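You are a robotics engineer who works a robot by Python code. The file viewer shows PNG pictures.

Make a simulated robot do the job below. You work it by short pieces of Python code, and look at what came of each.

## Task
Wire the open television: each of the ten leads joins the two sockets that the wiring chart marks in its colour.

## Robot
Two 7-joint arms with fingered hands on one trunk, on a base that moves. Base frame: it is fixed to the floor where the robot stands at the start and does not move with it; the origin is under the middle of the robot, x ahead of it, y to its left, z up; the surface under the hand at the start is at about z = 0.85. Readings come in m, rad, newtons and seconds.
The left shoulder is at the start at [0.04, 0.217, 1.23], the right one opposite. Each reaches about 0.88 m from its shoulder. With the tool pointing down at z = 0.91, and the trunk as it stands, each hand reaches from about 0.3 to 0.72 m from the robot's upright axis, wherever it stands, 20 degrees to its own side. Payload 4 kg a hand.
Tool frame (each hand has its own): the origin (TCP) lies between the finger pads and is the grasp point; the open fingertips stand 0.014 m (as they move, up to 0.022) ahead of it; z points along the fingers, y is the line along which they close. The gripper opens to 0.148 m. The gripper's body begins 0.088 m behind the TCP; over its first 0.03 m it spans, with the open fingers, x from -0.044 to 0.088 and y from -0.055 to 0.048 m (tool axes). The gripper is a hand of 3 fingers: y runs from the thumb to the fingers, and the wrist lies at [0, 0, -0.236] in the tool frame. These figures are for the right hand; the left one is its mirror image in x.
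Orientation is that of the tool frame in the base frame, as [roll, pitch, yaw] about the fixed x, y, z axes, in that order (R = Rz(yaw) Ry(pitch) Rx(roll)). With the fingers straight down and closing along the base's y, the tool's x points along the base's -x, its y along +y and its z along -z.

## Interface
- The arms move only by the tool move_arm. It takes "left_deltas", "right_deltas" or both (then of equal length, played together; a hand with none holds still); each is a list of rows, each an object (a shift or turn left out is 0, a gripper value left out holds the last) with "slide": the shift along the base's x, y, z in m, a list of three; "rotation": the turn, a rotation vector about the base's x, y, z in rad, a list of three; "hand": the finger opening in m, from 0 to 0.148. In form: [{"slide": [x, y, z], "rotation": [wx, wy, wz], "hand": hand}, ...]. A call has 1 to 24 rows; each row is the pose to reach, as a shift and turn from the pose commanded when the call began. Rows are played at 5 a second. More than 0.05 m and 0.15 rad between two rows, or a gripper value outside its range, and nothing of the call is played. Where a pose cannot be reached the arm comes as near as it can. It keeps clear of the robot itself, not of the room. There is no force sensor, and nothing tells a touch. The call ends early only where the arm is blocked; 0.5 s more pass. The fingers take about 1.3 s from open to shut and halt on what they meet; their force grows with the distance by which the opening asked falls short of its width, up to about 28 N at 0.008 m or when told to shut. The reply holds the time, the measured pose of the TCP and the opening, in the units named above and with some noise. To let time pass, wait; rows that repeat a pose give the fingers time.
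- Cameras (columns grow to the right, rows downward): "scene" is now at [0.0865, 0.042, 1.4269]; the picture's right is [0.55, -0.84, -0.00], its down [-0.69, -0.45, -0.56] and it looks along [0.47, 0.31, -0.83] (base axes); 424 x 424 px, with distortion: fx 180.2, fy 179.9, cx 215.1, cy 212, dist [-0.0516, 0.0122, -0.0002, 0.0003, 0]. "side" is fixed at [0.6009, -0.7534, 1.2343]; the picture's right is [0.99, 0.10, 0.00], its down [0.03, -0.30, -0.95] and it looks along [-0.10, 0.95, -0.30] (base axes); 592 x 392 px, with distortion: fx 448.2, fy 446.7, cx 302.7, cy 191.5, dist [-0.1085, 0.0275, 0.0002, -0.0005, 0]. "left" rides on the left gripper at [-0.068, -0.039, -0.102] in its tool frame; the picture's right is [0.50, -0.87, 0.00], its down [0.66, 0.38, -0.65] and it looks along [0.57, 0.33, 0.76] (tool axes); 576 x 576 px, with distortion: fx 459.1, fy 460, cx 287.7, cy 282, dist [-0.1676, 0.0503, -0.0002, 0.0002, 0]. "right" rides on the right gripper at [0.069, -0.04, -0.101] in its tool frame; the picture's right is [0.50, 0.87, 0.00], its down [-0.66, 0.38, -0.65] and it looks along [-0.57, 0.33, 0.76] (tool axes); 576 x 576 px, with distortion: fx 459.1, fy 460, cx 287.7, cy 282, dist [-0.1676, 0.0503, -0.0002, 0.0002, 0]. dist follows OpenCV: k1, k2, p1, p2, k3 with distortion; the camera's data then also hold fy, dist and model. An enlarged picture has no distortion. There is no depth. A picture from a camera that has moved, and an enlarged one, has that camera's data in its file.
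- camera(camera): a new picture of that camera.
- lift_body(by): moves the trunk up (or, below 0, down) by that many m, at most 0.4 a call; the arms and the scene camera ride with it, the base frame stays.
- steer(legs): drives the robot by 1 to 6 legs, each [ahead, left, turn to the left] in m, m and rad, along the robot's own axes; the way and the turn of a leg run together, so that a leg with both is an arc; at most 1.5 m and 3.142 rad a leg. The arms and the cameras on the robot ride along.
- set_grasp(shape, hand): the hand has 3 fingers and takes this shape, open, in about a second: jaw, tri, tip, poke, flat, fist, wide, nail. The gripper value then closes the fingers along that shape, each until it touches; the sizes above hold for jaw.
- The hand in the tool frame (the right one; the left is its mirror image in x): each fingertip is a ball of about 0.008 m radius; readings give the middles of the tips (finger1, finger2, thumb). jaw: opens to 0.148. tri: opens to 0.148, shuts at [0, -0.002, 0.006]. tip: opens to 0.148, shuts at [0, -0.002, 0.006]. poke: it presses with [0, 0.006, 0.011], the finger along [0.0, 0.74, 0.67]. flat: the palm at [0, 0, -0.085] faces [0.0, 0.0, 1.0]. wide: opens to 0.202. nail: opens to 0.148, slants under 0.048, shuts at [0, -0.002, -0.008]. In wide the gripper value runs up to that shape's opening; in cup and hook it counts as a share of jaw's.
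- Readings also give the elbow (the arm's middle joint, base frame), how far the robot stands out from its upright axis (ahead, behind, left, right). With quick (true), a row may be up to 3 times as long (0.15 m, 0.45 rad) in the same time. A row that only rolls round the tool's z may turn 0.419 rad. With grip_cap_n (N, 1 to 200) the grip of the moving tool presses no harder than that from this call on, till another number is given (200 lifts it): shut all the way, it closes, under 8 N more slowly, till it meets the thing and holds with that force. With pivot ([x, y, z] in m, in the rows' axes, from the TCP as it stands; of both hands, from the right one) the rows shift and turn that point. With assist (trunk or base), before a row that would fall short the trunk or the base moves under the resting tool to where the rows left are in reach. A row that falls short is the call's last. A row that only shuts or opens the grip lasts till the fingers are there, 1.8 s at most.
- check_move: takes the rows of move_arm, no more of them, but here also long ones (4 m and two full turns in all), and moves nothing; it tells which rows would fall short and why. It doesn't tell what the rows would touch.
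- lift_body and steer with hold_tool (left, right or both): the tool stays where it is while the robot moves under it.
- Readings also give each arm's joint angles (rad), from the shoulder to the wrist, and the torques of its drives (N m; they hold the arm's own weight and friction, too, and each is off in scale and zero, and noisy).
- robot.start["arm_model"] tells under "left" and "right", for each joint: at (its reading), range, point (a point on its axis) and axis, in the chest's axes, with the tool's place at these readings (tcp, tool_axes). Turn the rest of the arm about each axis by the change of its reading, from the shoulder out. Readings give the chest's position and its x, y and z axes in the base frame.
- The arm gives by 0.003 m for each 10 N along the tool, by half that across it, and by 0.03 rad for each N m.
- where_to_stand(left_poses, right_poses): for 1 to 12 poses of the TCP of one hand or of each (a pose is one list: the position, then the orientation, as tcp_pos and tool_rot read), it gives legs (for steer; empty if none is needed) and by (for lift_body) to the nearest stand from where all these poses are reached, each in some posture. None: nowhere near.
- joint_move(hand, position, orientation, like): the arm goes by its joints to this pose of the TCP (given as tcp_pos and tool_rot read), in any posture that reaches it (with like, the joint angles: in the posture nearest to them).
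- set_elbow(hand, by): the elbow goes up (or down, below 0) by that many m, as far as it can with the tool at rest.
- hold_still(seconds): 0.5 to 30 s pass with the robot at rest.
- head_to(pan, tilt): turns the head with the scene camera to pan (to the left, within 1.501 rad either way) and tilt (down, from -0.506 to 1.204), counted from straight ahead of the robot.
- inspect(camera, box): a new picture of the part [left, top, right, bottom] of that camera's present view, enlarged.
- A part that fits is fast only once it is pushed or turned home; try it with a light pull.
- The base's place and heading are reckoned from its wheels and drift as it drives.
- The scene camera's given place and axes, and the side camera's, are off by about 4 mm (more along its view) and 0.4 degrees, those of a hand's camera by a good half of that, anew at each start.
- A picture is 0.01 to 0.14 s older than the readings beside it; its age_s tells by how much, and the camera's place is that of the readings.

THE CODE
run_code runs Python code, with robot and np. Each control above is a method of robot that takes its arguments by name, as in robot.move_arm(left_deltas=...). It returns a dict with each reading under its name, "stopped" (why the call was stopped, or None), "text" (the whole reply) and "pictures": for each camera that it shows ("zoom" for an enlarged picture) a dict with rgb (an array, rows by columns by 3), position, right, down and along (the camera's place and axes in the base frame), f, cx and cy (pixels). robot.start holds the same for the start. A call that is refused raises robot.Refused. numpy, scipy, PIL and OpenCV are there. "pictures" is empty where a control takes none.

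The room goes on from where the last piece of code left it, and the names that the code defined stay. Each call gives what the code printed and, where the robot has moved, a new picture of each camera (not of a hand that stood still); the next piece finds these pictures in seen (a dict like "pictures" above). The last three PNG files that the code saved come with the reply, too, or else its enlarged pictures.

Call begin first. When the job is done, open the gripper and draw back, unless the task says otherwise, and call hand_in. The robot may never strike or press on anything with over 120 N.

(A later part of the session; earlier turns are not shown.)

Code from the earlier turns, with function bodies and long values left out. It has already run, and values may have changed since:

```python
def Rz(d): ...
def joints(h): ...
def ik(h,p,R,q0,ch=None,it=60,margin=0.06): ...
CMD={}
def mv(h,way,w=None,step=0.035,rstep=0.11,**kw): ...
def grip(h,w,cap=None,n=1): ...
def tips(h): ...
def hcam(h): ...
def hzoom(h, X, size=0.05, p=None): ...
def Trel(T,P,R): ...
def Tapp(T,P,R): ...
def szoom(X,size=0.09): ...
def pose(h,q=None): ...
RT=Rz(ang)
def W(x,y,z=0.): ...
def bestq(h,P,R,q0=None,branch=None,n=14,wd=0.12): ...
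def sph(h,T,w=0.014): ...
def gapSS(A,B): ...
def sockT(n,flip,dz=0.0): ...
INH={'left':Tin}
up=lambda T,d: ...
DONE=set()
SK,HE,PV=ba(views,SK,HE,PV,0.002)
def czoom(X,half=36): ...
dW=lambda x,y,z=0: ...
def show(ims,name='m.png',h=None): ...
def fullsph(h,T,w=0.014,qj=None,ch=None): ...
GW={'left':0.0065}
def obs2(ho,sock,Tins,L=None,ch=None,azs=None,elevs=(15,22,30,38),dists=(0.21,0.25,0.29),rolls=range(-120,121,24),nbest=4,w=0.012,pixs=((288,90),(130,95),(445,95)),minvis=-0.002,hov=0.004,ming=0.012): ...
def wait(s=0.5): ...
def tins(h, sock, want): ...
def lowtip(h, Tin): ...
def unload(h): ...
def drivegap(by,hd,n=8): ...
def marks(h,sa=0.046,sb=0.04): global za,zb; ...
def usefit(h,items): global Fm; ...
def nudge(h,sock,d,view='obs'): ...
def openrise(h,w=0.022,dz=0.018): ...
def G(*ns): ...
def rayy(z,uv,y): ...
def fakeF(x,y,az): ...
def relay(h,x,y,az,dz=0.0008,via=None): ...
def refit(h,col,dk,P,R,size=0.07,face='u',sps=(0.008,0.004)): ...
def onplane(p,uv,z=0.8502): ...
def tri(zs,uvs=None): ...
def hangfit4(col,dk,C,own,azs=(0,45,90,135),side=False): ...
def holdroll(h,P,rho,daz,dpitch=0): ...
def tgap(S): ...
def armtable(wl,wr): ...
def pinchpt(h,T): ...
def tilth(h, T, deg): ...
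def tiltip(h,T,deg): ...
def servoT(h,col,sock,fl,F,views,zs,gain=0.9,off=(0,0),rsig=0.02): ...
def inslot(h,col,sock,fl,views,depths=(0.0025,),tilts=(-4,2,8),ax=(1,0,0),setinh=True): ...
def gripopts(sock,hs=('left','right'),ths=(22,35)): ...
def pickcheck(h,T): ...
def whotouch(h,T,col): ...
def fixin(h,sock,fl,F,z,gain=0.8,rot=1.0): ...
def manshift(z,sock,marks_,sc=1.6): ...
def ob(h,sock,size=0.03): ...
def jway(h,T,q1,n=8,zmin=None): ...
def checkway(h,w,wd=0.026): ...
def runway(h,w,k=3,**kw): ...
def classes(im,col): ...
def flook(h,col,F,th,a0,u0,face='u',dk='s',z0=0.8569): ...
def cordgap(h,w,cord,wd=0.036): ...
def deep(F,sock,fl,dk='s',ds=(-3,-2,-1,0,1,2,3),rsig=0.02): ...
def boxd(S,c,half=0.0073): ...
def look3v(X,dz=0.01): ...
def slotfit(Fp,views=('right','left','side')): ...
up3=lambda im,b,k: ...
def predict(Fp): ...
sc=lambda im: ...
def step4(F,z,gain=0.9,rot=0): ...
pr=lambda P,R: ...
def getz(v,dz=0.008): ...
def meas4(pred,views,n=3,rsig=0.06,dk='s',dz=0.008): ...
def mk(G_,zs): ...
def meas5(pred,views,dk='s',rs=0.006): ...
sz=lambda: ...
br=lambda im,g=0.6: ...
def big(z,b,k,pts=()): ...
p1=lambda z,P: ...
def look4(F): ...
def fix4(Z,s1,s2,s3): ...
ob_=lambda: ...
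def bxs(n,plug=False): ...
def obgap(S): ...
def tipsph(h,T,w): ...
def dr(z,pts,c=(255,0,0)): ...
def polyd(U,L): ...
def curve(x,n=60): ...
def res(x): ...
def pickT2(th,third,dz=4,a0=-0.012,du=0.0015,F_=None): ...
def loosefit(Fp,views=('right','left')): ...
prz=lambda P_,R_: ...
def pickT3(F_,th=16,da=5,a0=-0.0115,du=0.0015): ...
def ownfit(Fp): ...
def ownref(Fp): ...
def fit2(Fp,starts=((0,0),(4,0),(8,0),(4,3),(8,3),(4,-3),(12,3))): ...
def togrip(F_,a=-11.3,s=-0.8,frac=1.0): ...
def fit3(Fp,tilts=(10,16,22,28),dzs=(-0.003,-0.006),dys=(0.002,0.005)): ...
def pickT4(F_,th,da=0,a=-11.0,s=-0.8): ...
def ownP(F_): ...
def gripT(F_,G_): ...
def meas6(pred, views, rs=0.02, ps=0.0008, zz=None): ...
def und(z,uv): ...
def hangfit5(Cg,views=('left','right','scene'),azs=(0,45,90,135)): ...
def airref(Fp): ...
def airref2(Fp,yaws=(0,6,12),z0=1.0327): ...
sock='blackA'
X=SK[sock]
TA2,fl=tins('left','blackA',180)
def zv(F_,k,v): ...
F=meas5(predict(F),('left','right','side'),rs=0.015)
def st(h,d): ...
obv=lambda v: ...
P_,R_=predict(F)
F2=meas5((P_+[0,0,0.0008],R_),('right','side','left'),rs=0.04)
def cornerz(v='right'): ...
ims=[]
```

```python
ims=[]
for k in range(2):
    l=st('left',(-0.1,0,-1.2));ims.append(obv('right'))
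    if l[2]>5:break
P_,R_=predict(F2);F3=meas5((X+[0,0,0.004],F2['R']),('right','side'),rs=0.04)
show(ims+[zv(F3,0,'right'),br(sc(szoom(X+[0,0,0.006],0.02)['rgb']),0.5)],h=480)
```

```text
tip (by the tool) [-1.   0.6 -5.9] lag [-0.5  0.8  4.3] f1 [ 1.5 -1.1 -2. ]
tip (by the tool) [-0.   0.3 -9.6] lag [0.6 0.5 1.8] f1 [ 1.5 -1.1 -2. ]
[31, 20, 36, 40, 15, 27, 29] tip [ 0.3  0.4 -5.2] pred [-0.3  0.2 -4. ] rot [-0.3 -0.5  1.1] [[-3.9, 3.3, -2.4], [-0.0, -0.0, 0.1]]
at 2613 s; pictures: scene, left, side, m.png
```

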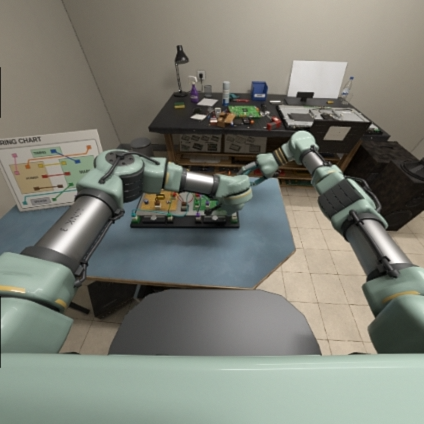

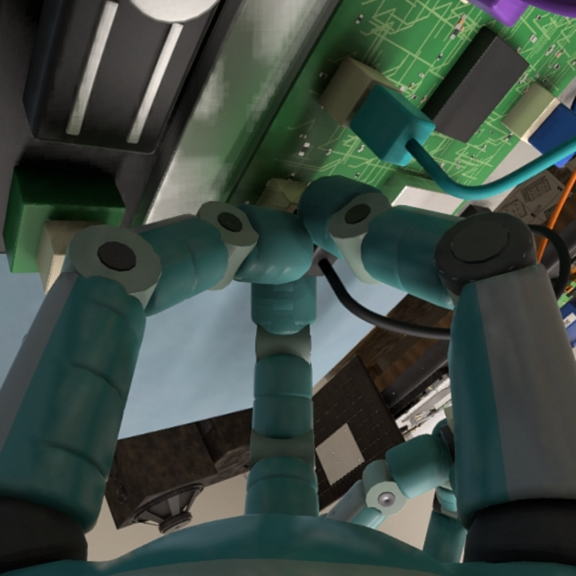

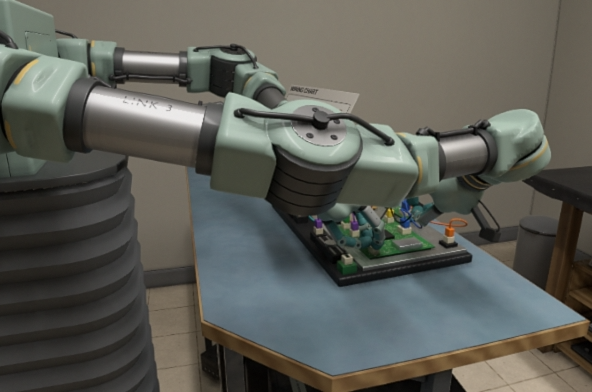

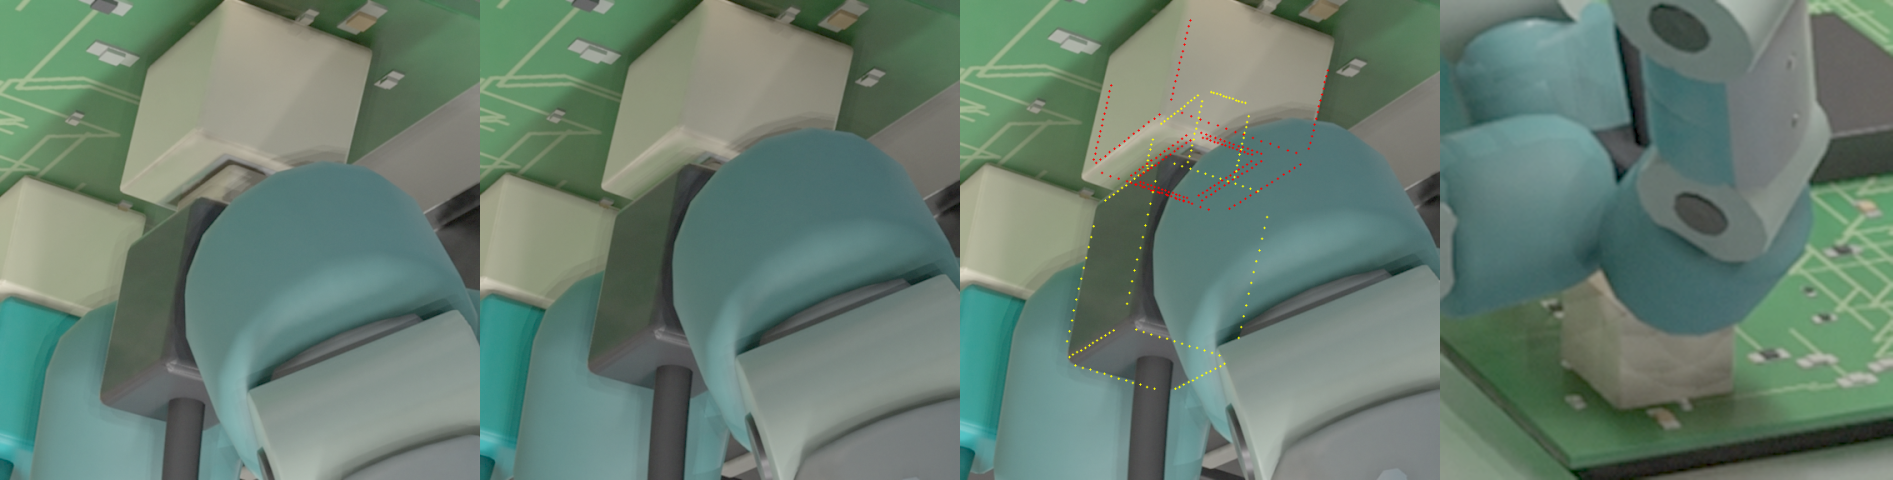

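```python
ims=[]
for k in range(4):
    l=st('left',(0,0,-1.2));ims.append(obv('right'))
    if l[2]>4.5:break
show(ims,h=480)
```

```text
tip (by the tool) [ -0.3   0.7 -11.6] lag [0.3 0.9 1. ] f1 [ 1.5 -1.1 -2. ]
tip (by the tool) [  1.   -0.7 -10.8] lag [ 1.5 -0.6  3. ] f1 [ 1.5 -1.1 -2. ]
tip (by the tool) [  0.9  -0.9 -10.9] lag [ 1.4 -0.7  4.1] f1 [ 1.5 -1.1 -2. ]
tip (by the tool) [  0.5  -0.7 -10.6] lag [ 1.  -0.5  5.6] f1 [ 1.5 -1.1 -2. ]
at 2618 s; pictures: scene, side, m.png
```

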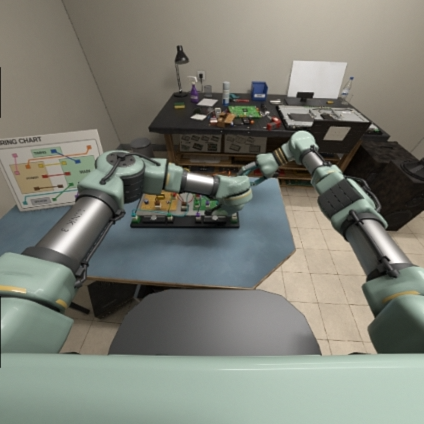

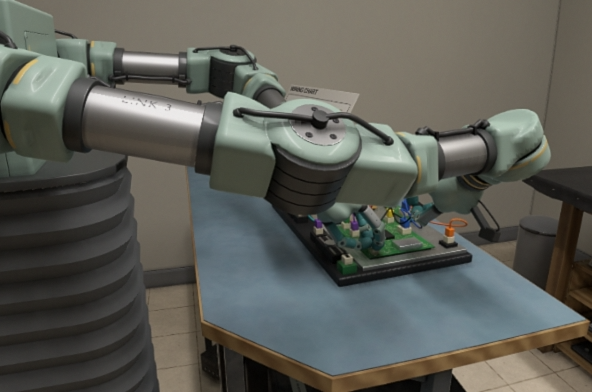

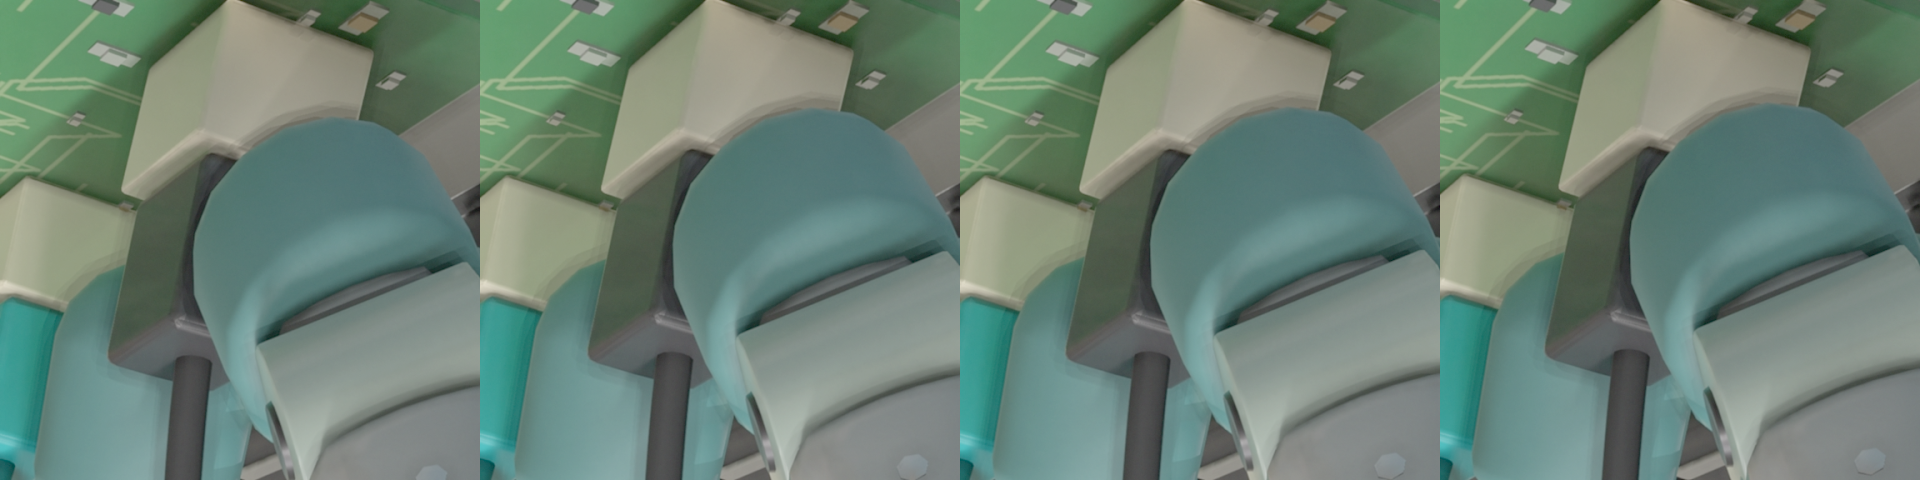

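```python
unload('left');print('left over',((pose('left')[0]-CMD['left'][0])*1000).round(1));grip('left',0.024,cap=6);wait(1.2);ims=[obv('right')]
for d in((-0.004,0,0.008),(-0.008,0,0.012)):
    mv('left',[(CMD['left'][0]+dW(*d),CMD['left'][1])],step=0.004,verbose=False);wait(0.4)
ims+=[obv('right'),br(sc(szoom(X+[0,0,0.006],0.02)['rgb']),0.5),br(hcam('left')['rgb'])]
show(ims,h=480)
```

```text
left over [ 0.4 -0.8  0.1]
at 2626 s; pictures: scene, left, side, m.png
```

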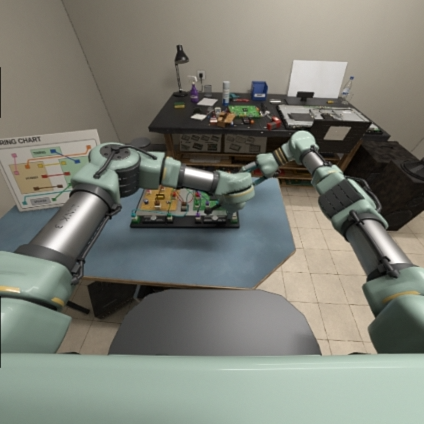

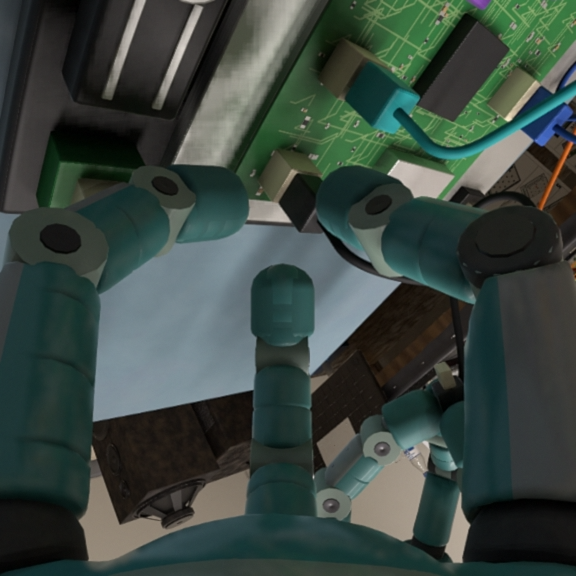

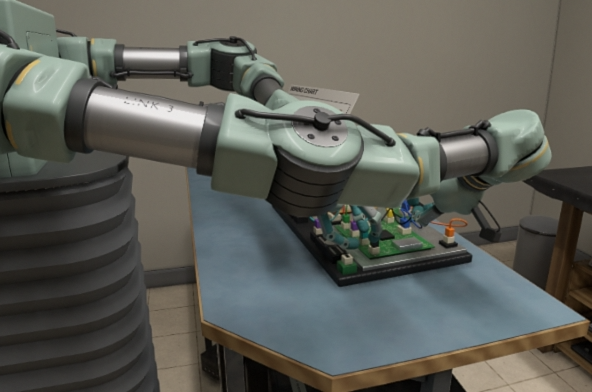

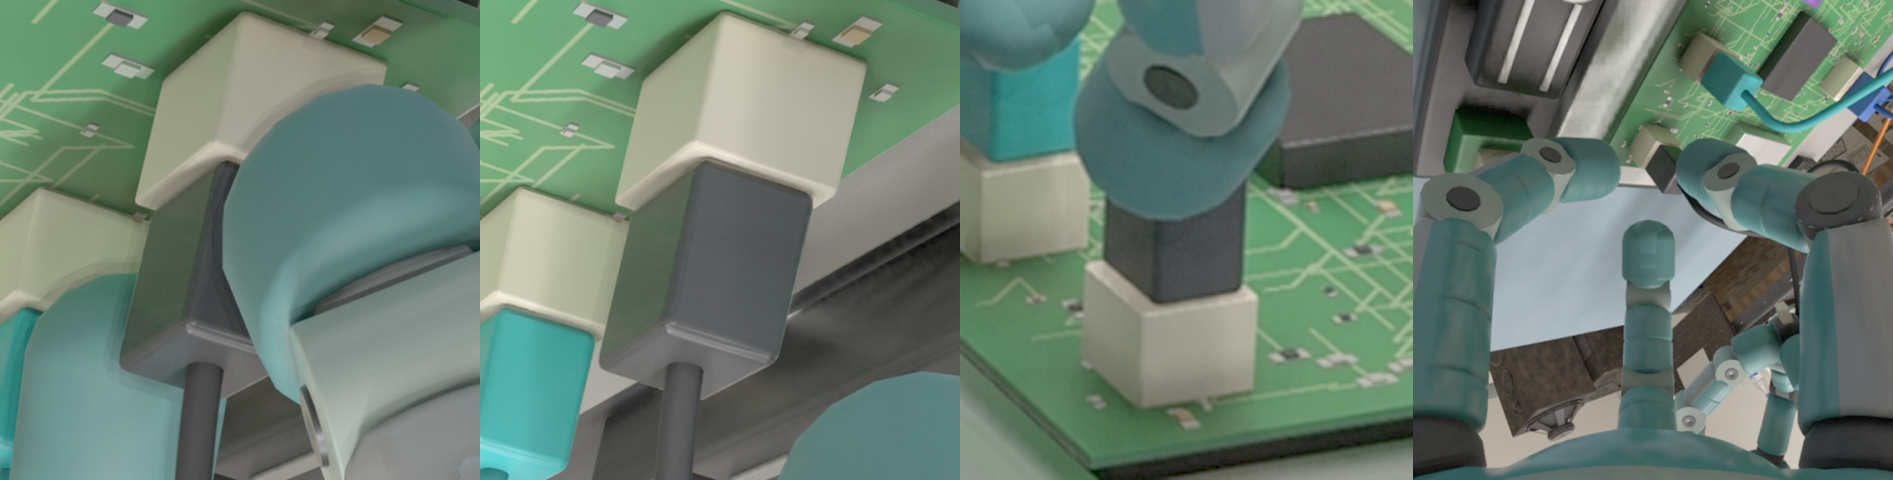

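```python
Fs=meas5(sockT(sock,fl),('right','side'),rs=0.03);DONE.add('blackA')
mv('left',[(CMD['left'][0]+dW(-0.025,0,0.02),CMD['left'][1]),(CMD['left'][0]+dW(-0.06,0.0,0.045),CMD['left'][1])],step=0.008,verbose=False);wait(0.5)
h='right';sock='blackB';X=SK[sock];TB3,fl=tins('right','blackB',180)
oB=obs2('left','blackB',TB3,azs=range(90,151,10),nbest=8)
Cm=W(.62,-.29,.96);show([br(hcam('left')['rgb']),br(hcam('right')['rgb']),szoom(Cm,0.16)['rgb']],h=520)
```

```text
[58, 68, 78, 67, 54, 61, 60] tip [ 0.5  0.2 -8.1] pred [ 0.  0. -8.] rot [ 1.9 -0.   1.1] [[1.7, -1.4, 1.0], [0.1, 1.1, -0.5]]
right blackB flip 0 z [ 0.46  0.   -0.89] cords {} plugs 0.048
1677 candidates
sc -0.81 az 110 el 22 D 0.21 roll -24 vis 7.7 gap 0.030 cord 0.009 need 0.000 (130, 95) [ 0.552 -0.204  0.948] [ 1.2  0.6 -1.3  1.7 -2.1  1.   2.3]
sc -0.71 az 120 el 22 D 0.25 roll -24 vis 8.0 gap 0.035 cord 0.026 need 0.000 (288, 90) [ 0.492 -0.2    0.982] [ 1.2  0.7 -1.3  2.  -2.   0.9  2.3]
sc -0.69 az 110 el 22 D 0.25 roll 0 vis 7.7 gap 0.030 cord 0.017 need 0.000 (288, 90) [ 0.493 -0.202  0.986] [ 1.4  0.7 -1.6  1.9 -1.9  0.7  1.9]
sc -0.67 az 120 el 22 D 0.25 roll -48 vis 8.0 gap 0.045 cord 0.009 need 0.000 (288, 90) [ 0.503 -0.189  0.972] [ 1.   0.7 -1.1  1.8 -1.8  0.9  2.3]
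sc -0.64 az 100 el 22 D 0.25 roll 24 vis 7.7 gap 0.033 cord 0.011 need 0.000 (288, 90) [ 0.493 -0.2    0.982] [ 1.6  0.7 -2.   1.9 -1.7  0.4  1.5]
sc -0.42 az 110 el 22 D 0.21 roll 48 vis 7.7 gap 0.025 cord 0.059 need 0.000 (445, 95) [ 0.445 -0.234  0.926] [ 1.6  0.6 -2.1  2.1 -2.7  0.7  1.8]
sc -0.41 az 130 el 22 D 0.25 roll -24 vis 7.9 gap 0.024 cord 0.048 need 0.000 (288, 90) [ 0.475 -0.208  0.982] [ 1.1  0.7 -1.3  2.1 -2.5  1.   2.8]
sc -0.33 az 100 el 22 D 0.21 roll 96 vis 7.7 gap 0.036 cord 0.031 need 0.000 (288, 90) [ 0.471 -0.224  0.926] [ 0.8  0.8 -1.3  2.  -2.7  0.4  0.6]
at 2629 s; pictures: scene, left, side, m.png
```

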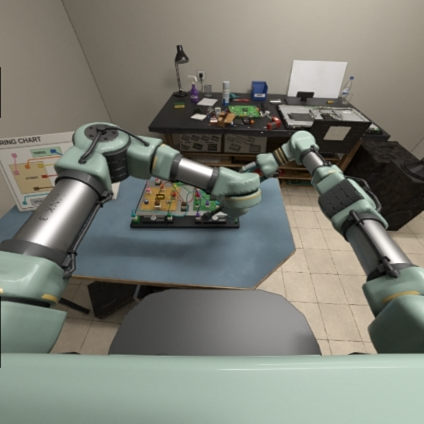

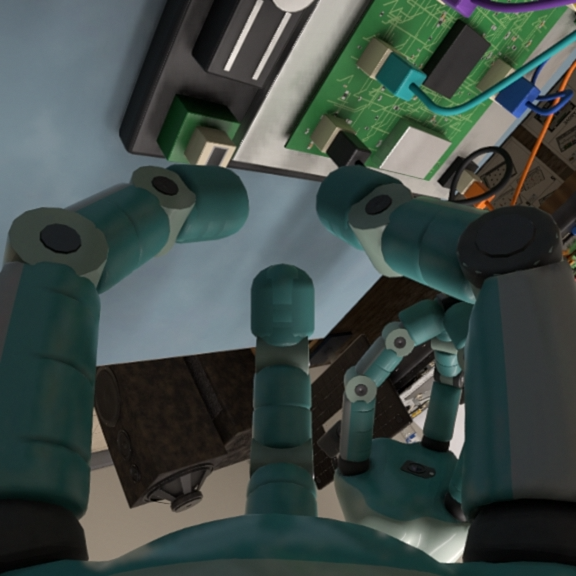

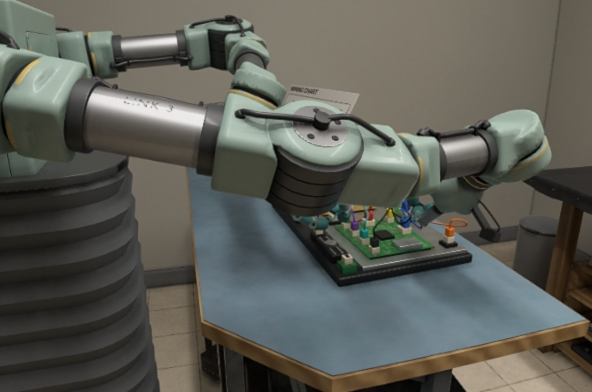

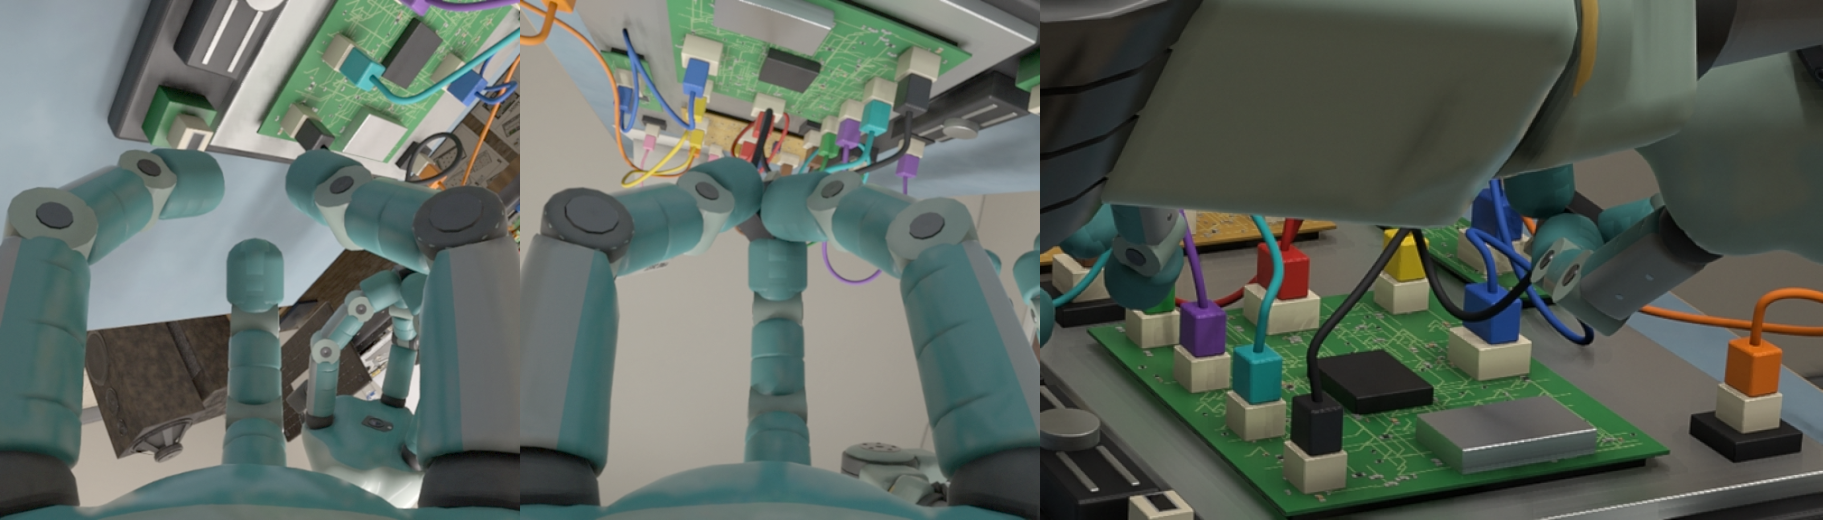

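```python
grip('left',0.012);TO=oB[1];c,q1=bestq('left',*TO);w=jway('left',TO,q1,n=8);w=[(p+[0,0,0.02*np.sin(np.pi*(i+1)/8)]+dW(-0.02*np.sin(np.pi*(i+1)/8),0),R) for i,(p,R) in enumerate(w)]
g=checkway('left',w,0.012)
if g[0]>0.03 and g[1]>0.015 and g[2]>0.01 and g[4]>0.02 and g[7]>0:runway('left',w,k=4)
Th=up(TB3,0.04);c,q1=bestq('right',*Th);w=jway('right',Th,q1,n=10);w=[(p+dW(0,-0.03,0.012)*np.sin(np.pi*(i+1)/10),R) for i,(p,R) in enumerate(w)]
g=checkway('right',w,0.012);At=SK['blackA']+[0,0,0.016]
print([round(float(np.linalg.norm(Tapp(T,*INH['right'])[0]-At)),3) for T in w],[round(float(gapSS(sph('right',T),(np.array([At,At+[0,0,0.02]]),np.array([0.01,0.004])))),3) for T in w])
wR=w
```

```text
table 0.116 tv 0.065 cords 0.026 chart 0.351 other 0.013 margin 0.32 j6 0.93 ok 1 [ 1.09  0.73 -1.23  1.96 -2.08  0.93  2.27]
table 0.126 tv 0.035 cords 0.071 chart 0.527 other -0.072 margin 0.49 j6 1.75 ok 1 [ 1.47  0.45 -1.65  1.95  1.51 -1.77 -0.  ]
[0.083, 0.08, 0.079, 0.078, 0.076, 0.074, 0.071, 0.068, 0.068, 0.07] [0.064, 0.062, 0.059, 0.057, 0.054, 0.05, 0.047, 0.046, 0.048, 0.055]
at 2630 s; pictures: scene, left, side
```

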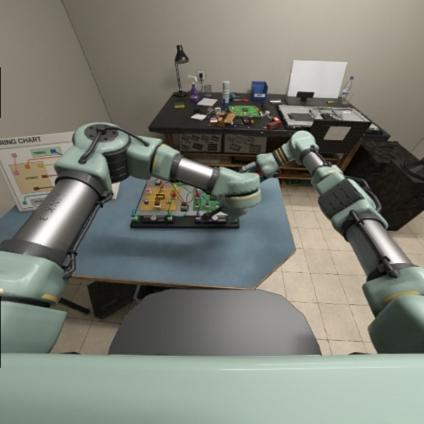

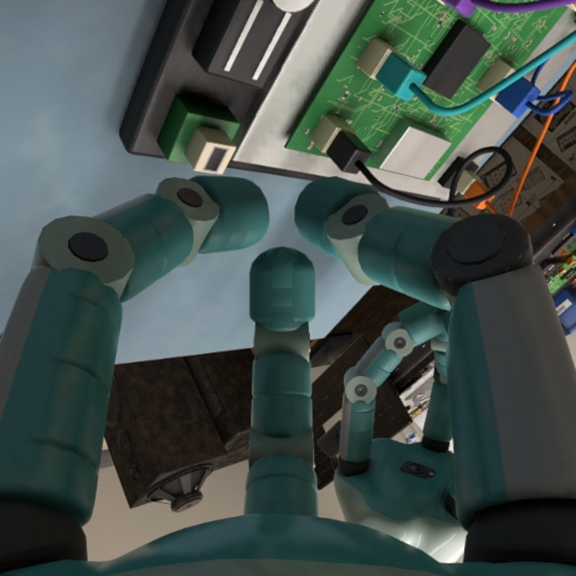

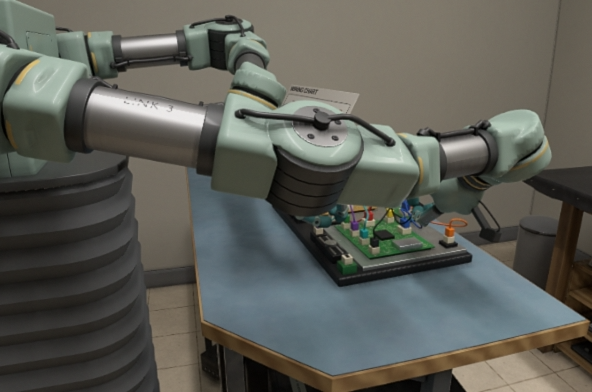

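```python
TO=oB[1];c,q1=bestq('left',*TO);w=jway('left',TO,q1,n=8);w=[(p+[0,0,0.02*np.sin(np.pi*(i+1)/8)]+dW(-0.012*np.sin(np.pi*(i+1)/8),0.012*np.sin(np.pi*(i+1)/8)),R) for i,(p,R) in enumerate(w)]
B=fullsph('right',CMD['right'],0.012,joints('right'));q=joints('left');gs=[gapSS(fullsph('left',CMD['left'],0.012,q),B)]
for T in w:q,ok=ik('left',*T,q,it=30);gs.append(gapSS(fullsph('left',T,0.012,q),B))
print(np.round(gs,3));g=checkway('left',w,0.012)
if g[1]>0.015 and g[2]>0.01 and min(gs[1:])>=gs[0] and g[7]>0:
    runway('left',w,k=4);wait(0.5);g=checkway('right',wR,0.012)
print(joints('left').round(2))
```

```text
[-0.012  0.027  0.069  0.111  0.139  0.147  0.154  0.157  0.161]
table 0.116 tv 0.065 cords 0.026 chart 0.351 other 0.019 margin 0.32 j6 0.92 ok 1 [ 1.1   0.74 -1.24  1.96 -2.07  0.92  2.28]
table 0.126 tv 0.035 cords 0.071 chart 0.527 other 0.036 margin 0.42 j6 1.66 ok 1 [ 1.56  0.45 -1.74  1.96  1.51 -1.68  0.  ]
[ 1.12  0.74 -1.25  1.99 -2.1   0.93  2.31]
at 2636 s; pictures: scene, left, side
```

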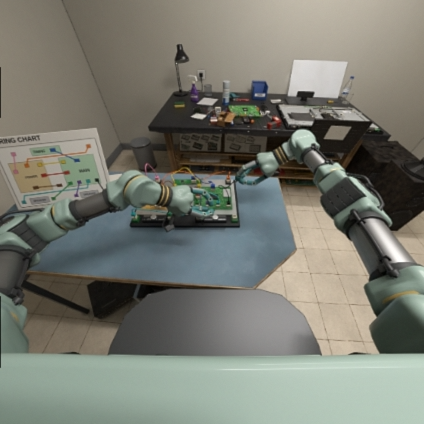

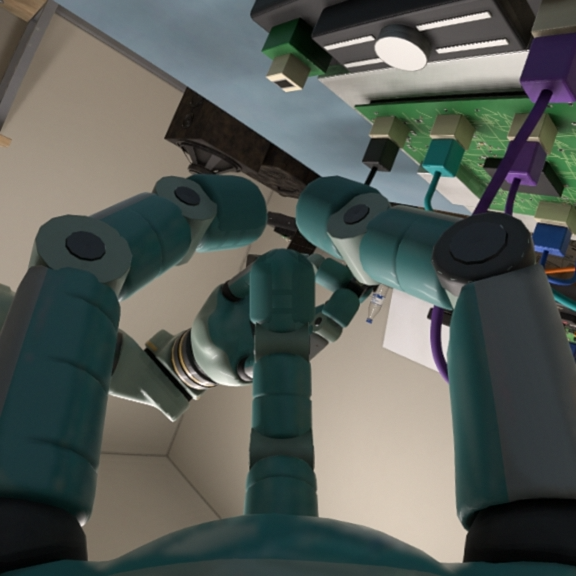

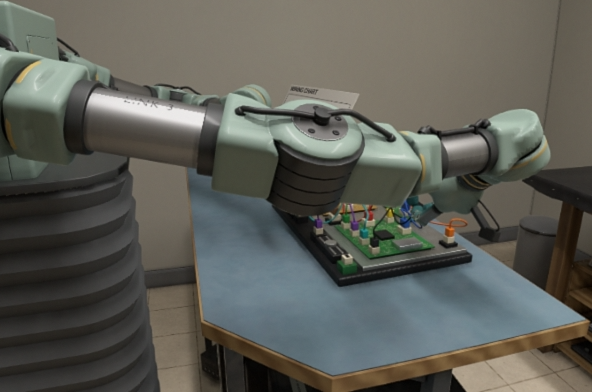

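```python
ims=[];Cm=W(.58,-.30,.95)
for a,b in((0,4),(4,7),(7,10)):
    if not runway('right',wR[a:b],k=4,step=0.015,rstep=0.07):break
    wait(0.4);ims.append(br(czoom(Cm,36)['rgb']))
print(joints('right').round(2),tips('right').ravel()*1000)
show(ims+[szoom(Cm,0.14)['rgb']],h=430)
```

```text
[ 1.53  0.47 -1.7   1.98  1.52 -1.72  0.  ] [  3.1   2.3   2.  -12.7   7.7   5.8   0.3 -13.1   5.9]
at 2646 s; pictures: scene, right, side, m.png
```

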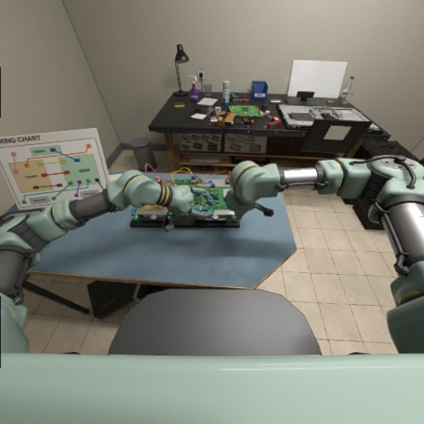

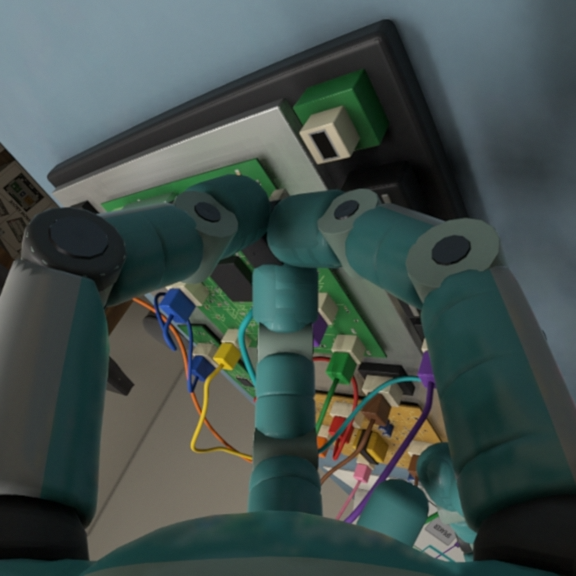

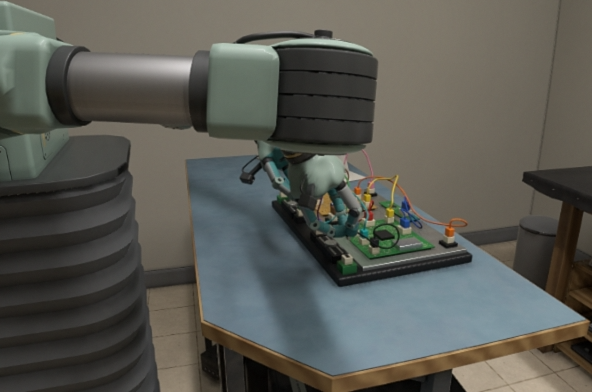

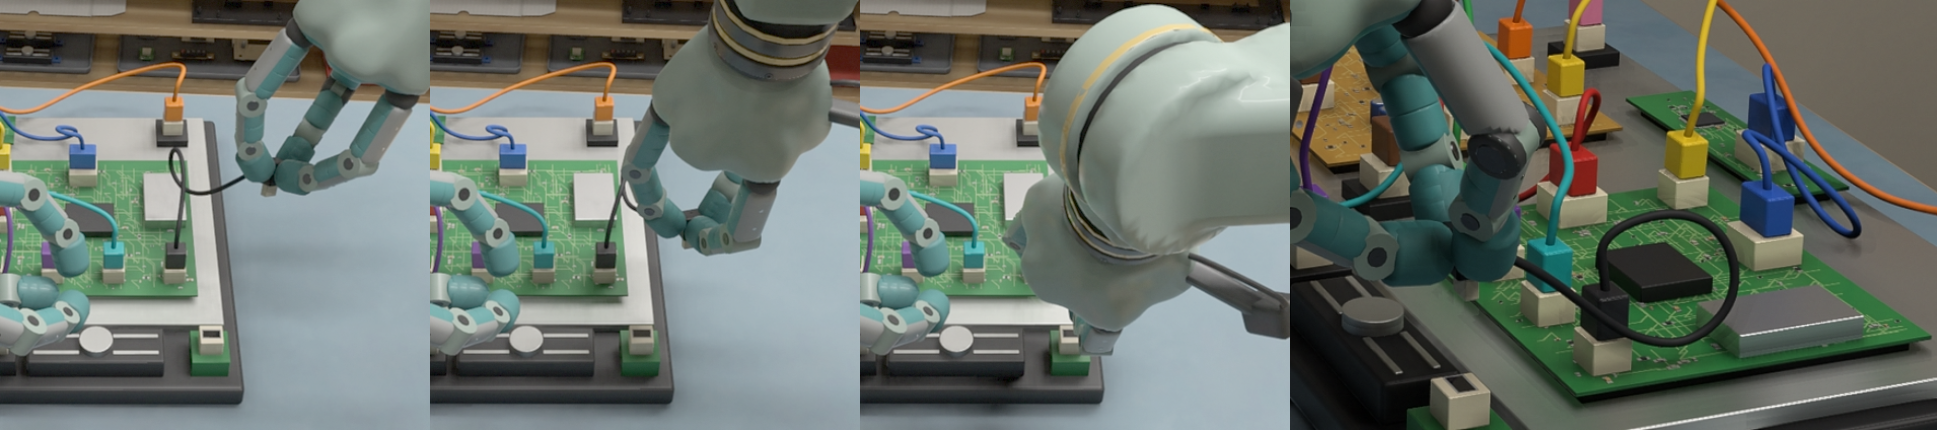

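```python
mv('right',[up(TB3,0.021)],step=0.008,verbose=False);wait(0.6)
pred=Tapp(pose('right'),*INH['right']);zs=[getz(v,0.012) for v in('right','left','side')]
F=meas4(pred,('right','left','side'),dz=0.012);print('tips',lowtip('right',Trel(pose('right'),F['P'],F['R'])).tolist())
show([br(F['ims'][0]),br(F['ims'][1]),br(F['raw'][1],0.45),br(sc(F['ims'][2]))],h=480)
```

```text
[102, 98, 100] tip [-0.4 -2.5 13.7] rot [ 0.7  0.2 -0.3] [[-1.4, 1.0], [-0.8, -0.2], [0.3, 0.3]] [[0.8, 1.2, -1.1], [2.7, -2.1, -1.3], [-0.0, -2.6, 1.5]]
tips [[-11.8, -0.3, 13.1], [-13.4, -13.1, 1.8], [-13.1, 11.4, 2.1]]
at 2648 s; pictures: scene, right, side, m.png
```

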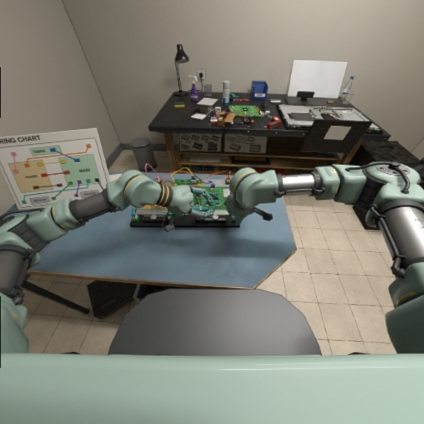

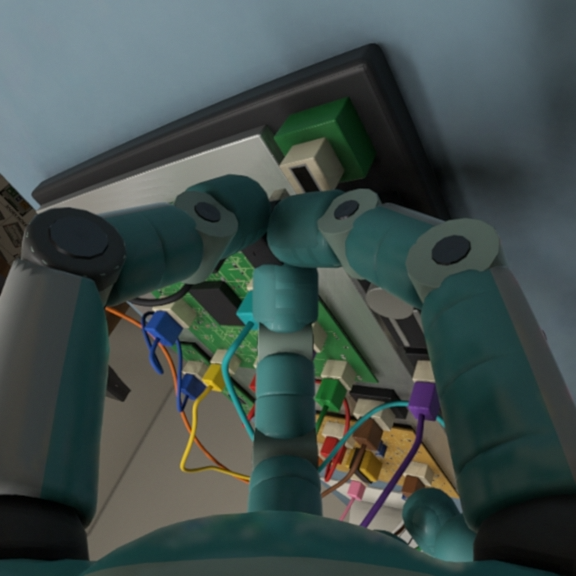

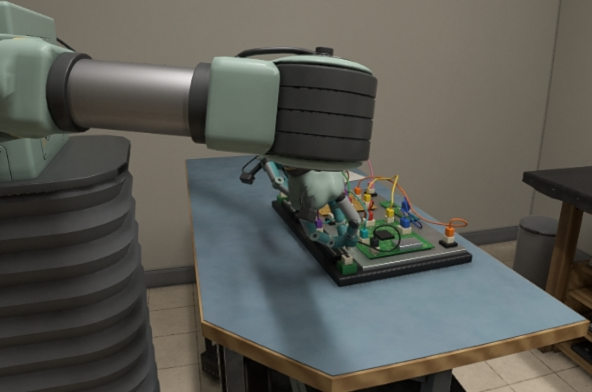

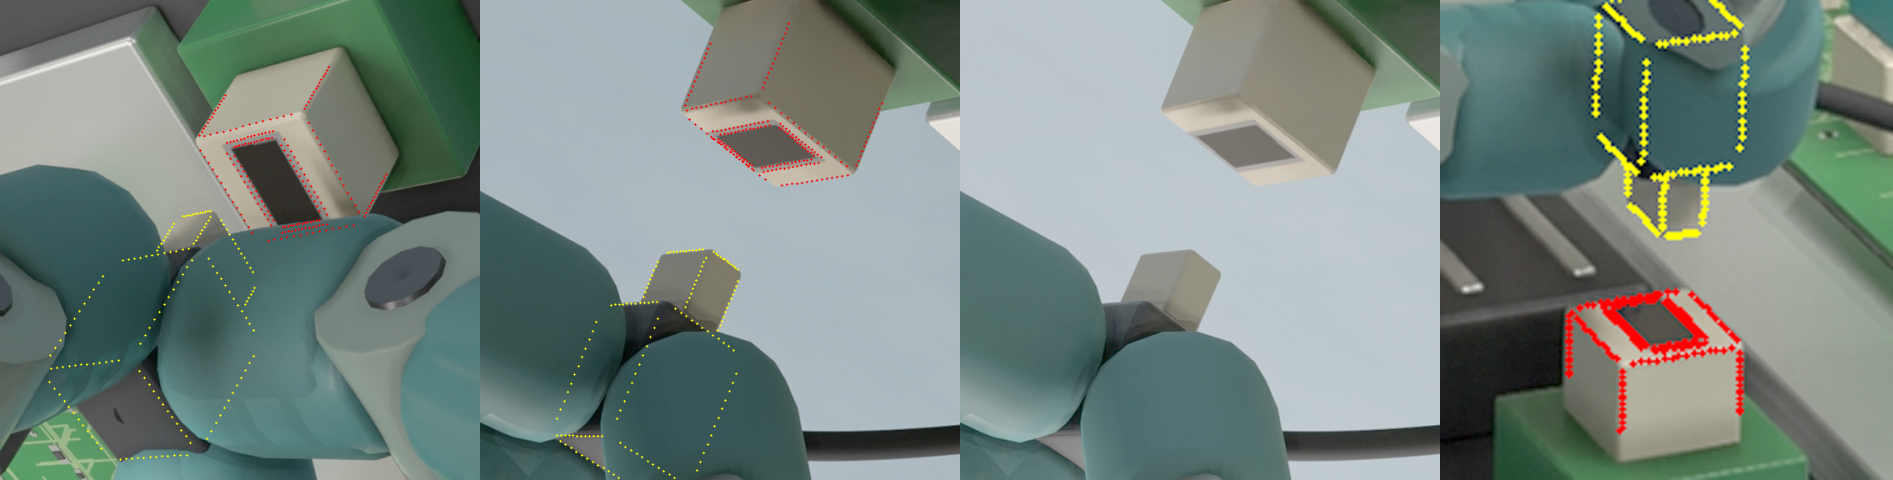

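```python
Cm=W(.575,-.295,.915)
show([szoom(Cm,0.08)['rgb'],br(hzoom('left',Cm,0.16)['rgb']),br(hzoom('right',F['P']-0.016*F['R'][:,0],0.04)['rgb'],0.5)],h=540)
```

```text
at 2648 s; pictures: m.png
```

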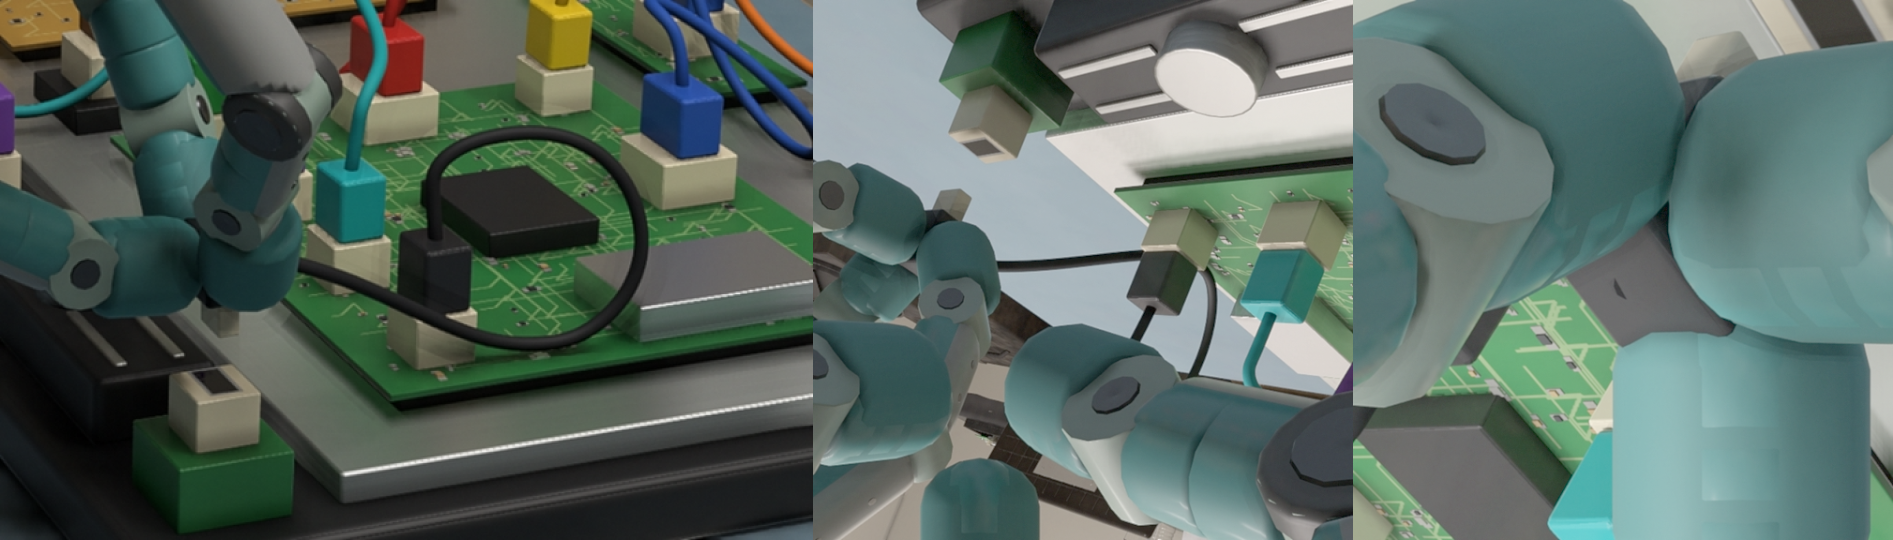

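```python
INH['right']=Trel(F['tool'],F['P'],F['R']);R0=CMD['right'][1];topT=INH['right'][0]-0.016*INH['right'][1][:,0]
def wp(p,rot):
    R_=Rz(rot)@R0;return (W(*p)-R_@topT,R_)
WP=[wp((.525,-.305,.975),0),wp((.535,-.36,1.0),30),wp((.545,-.41,1.0),55),wp((.50,-.415,1.0),50),wp((.46,-.385,.975),35)]
print([round(float(np.linalg.norm(T[0]+T[1]@topT-At)),3) for T in WP]);g=checkway('right',WP,0.012);ims=[]
if g[0]>0.03 and g[4]>0.02 and g[7]>0:
    for seg in(WP[:2],WP[2:3],WP[3:4]):
        if not runway('right',seg,step=0.012,rstep=0.07):break
        wait(0.5);ims.append(br(czoom(W(.56,-.34,.95),40)['rgb']))
show(ims+[szoom(W(.56,-.33,.95),0.18)['rgb']],h=430)
```

```text
[0.095, 0.132, 0.165, 0.186, 0.18]
table 0.181 tv 0.058 cords 0.087 chart 0.538 other 0.046 margin 0.27 j6 1.36 ok 1 [ 1.45  0.93 -1.54  2.24  1.56 -1.43 -0.93]
at 2657 s; pictures: scene, right, side, m.png
```

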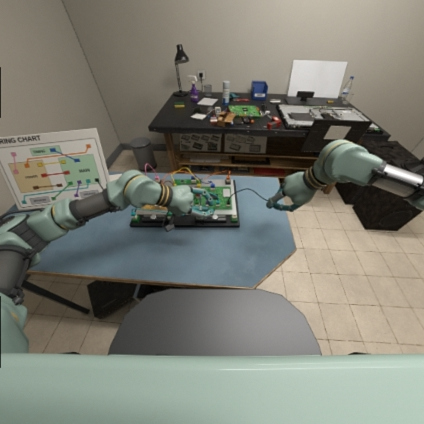

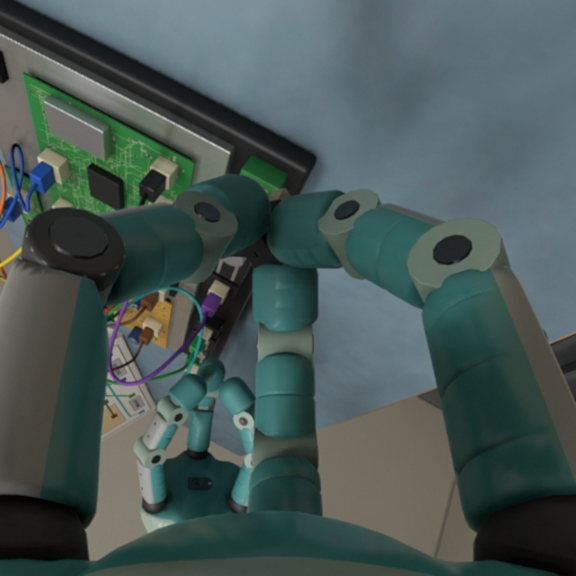

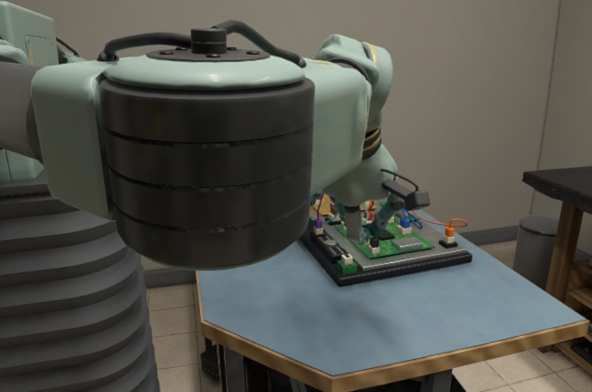

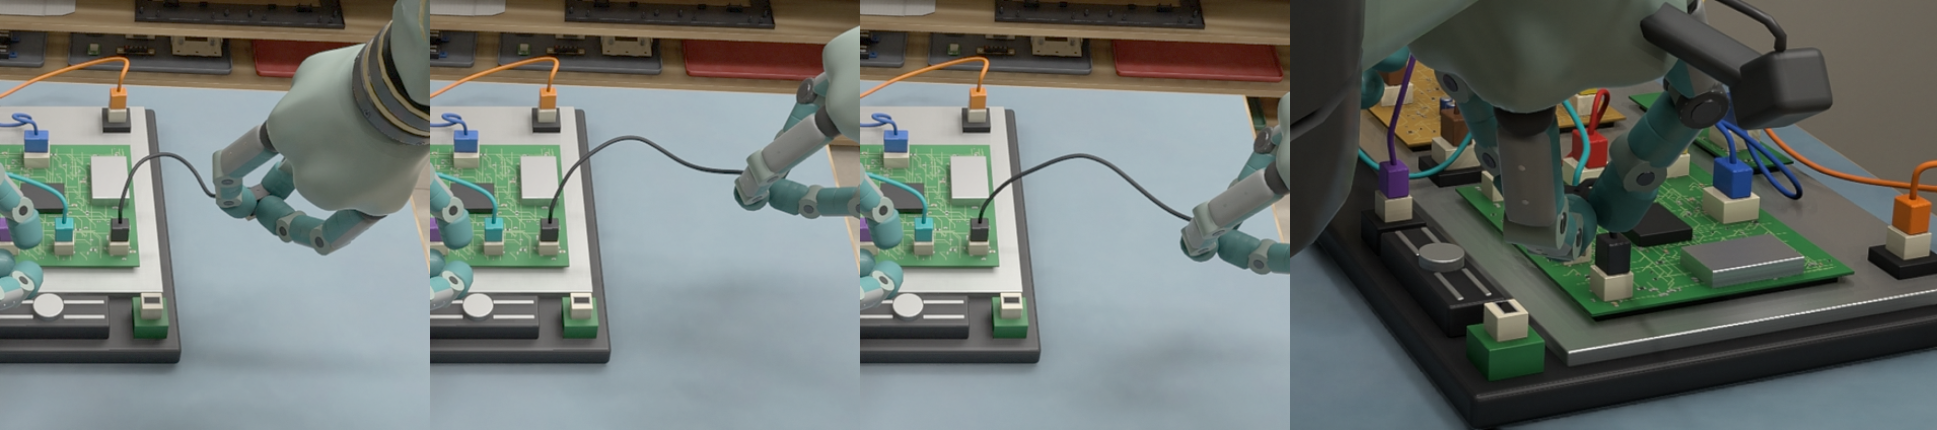

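```python
WP2=[wp((.47,-.39,.965),38),wp((.465,-.375,.94),32),wp((.495,-.335,.938),18),wp((.5285,-.2992,.937),0)]
print([round(float(np.linalg.norm(T[0]+T[1]@topT-At)),3) for T in WP2]);g=checkway('right',WP2,0.012);ims=[]
if g[0]>0.03 and g[1]>0.01 and g[4]>0.02 and g[7]>0:
    for seg in(WP2[:2],WP2[2:3],WP2[3:]):
        if not runway('right',seg,step=0.01,rstep=0.06):break
        wait(0.5);ims.append(szoom(W(.55,-.32,.95),0.16)['rgb'][:,60:540])
show(ims+[br(hcam('right')['rgb'])],h=430)
```

```text
[0.173, 0.161, 0.115, 0.07]
table 0.143 tv 0.020 cords 0.070 chart 0.524 other 0.035 margin 0.30 j6 1.40 ok 1 [ 1.44  0.45 -1.63  1.94  1.49 -1.78 -0.01]
at 2665 s; pictures: scene, right, side, m.png
```

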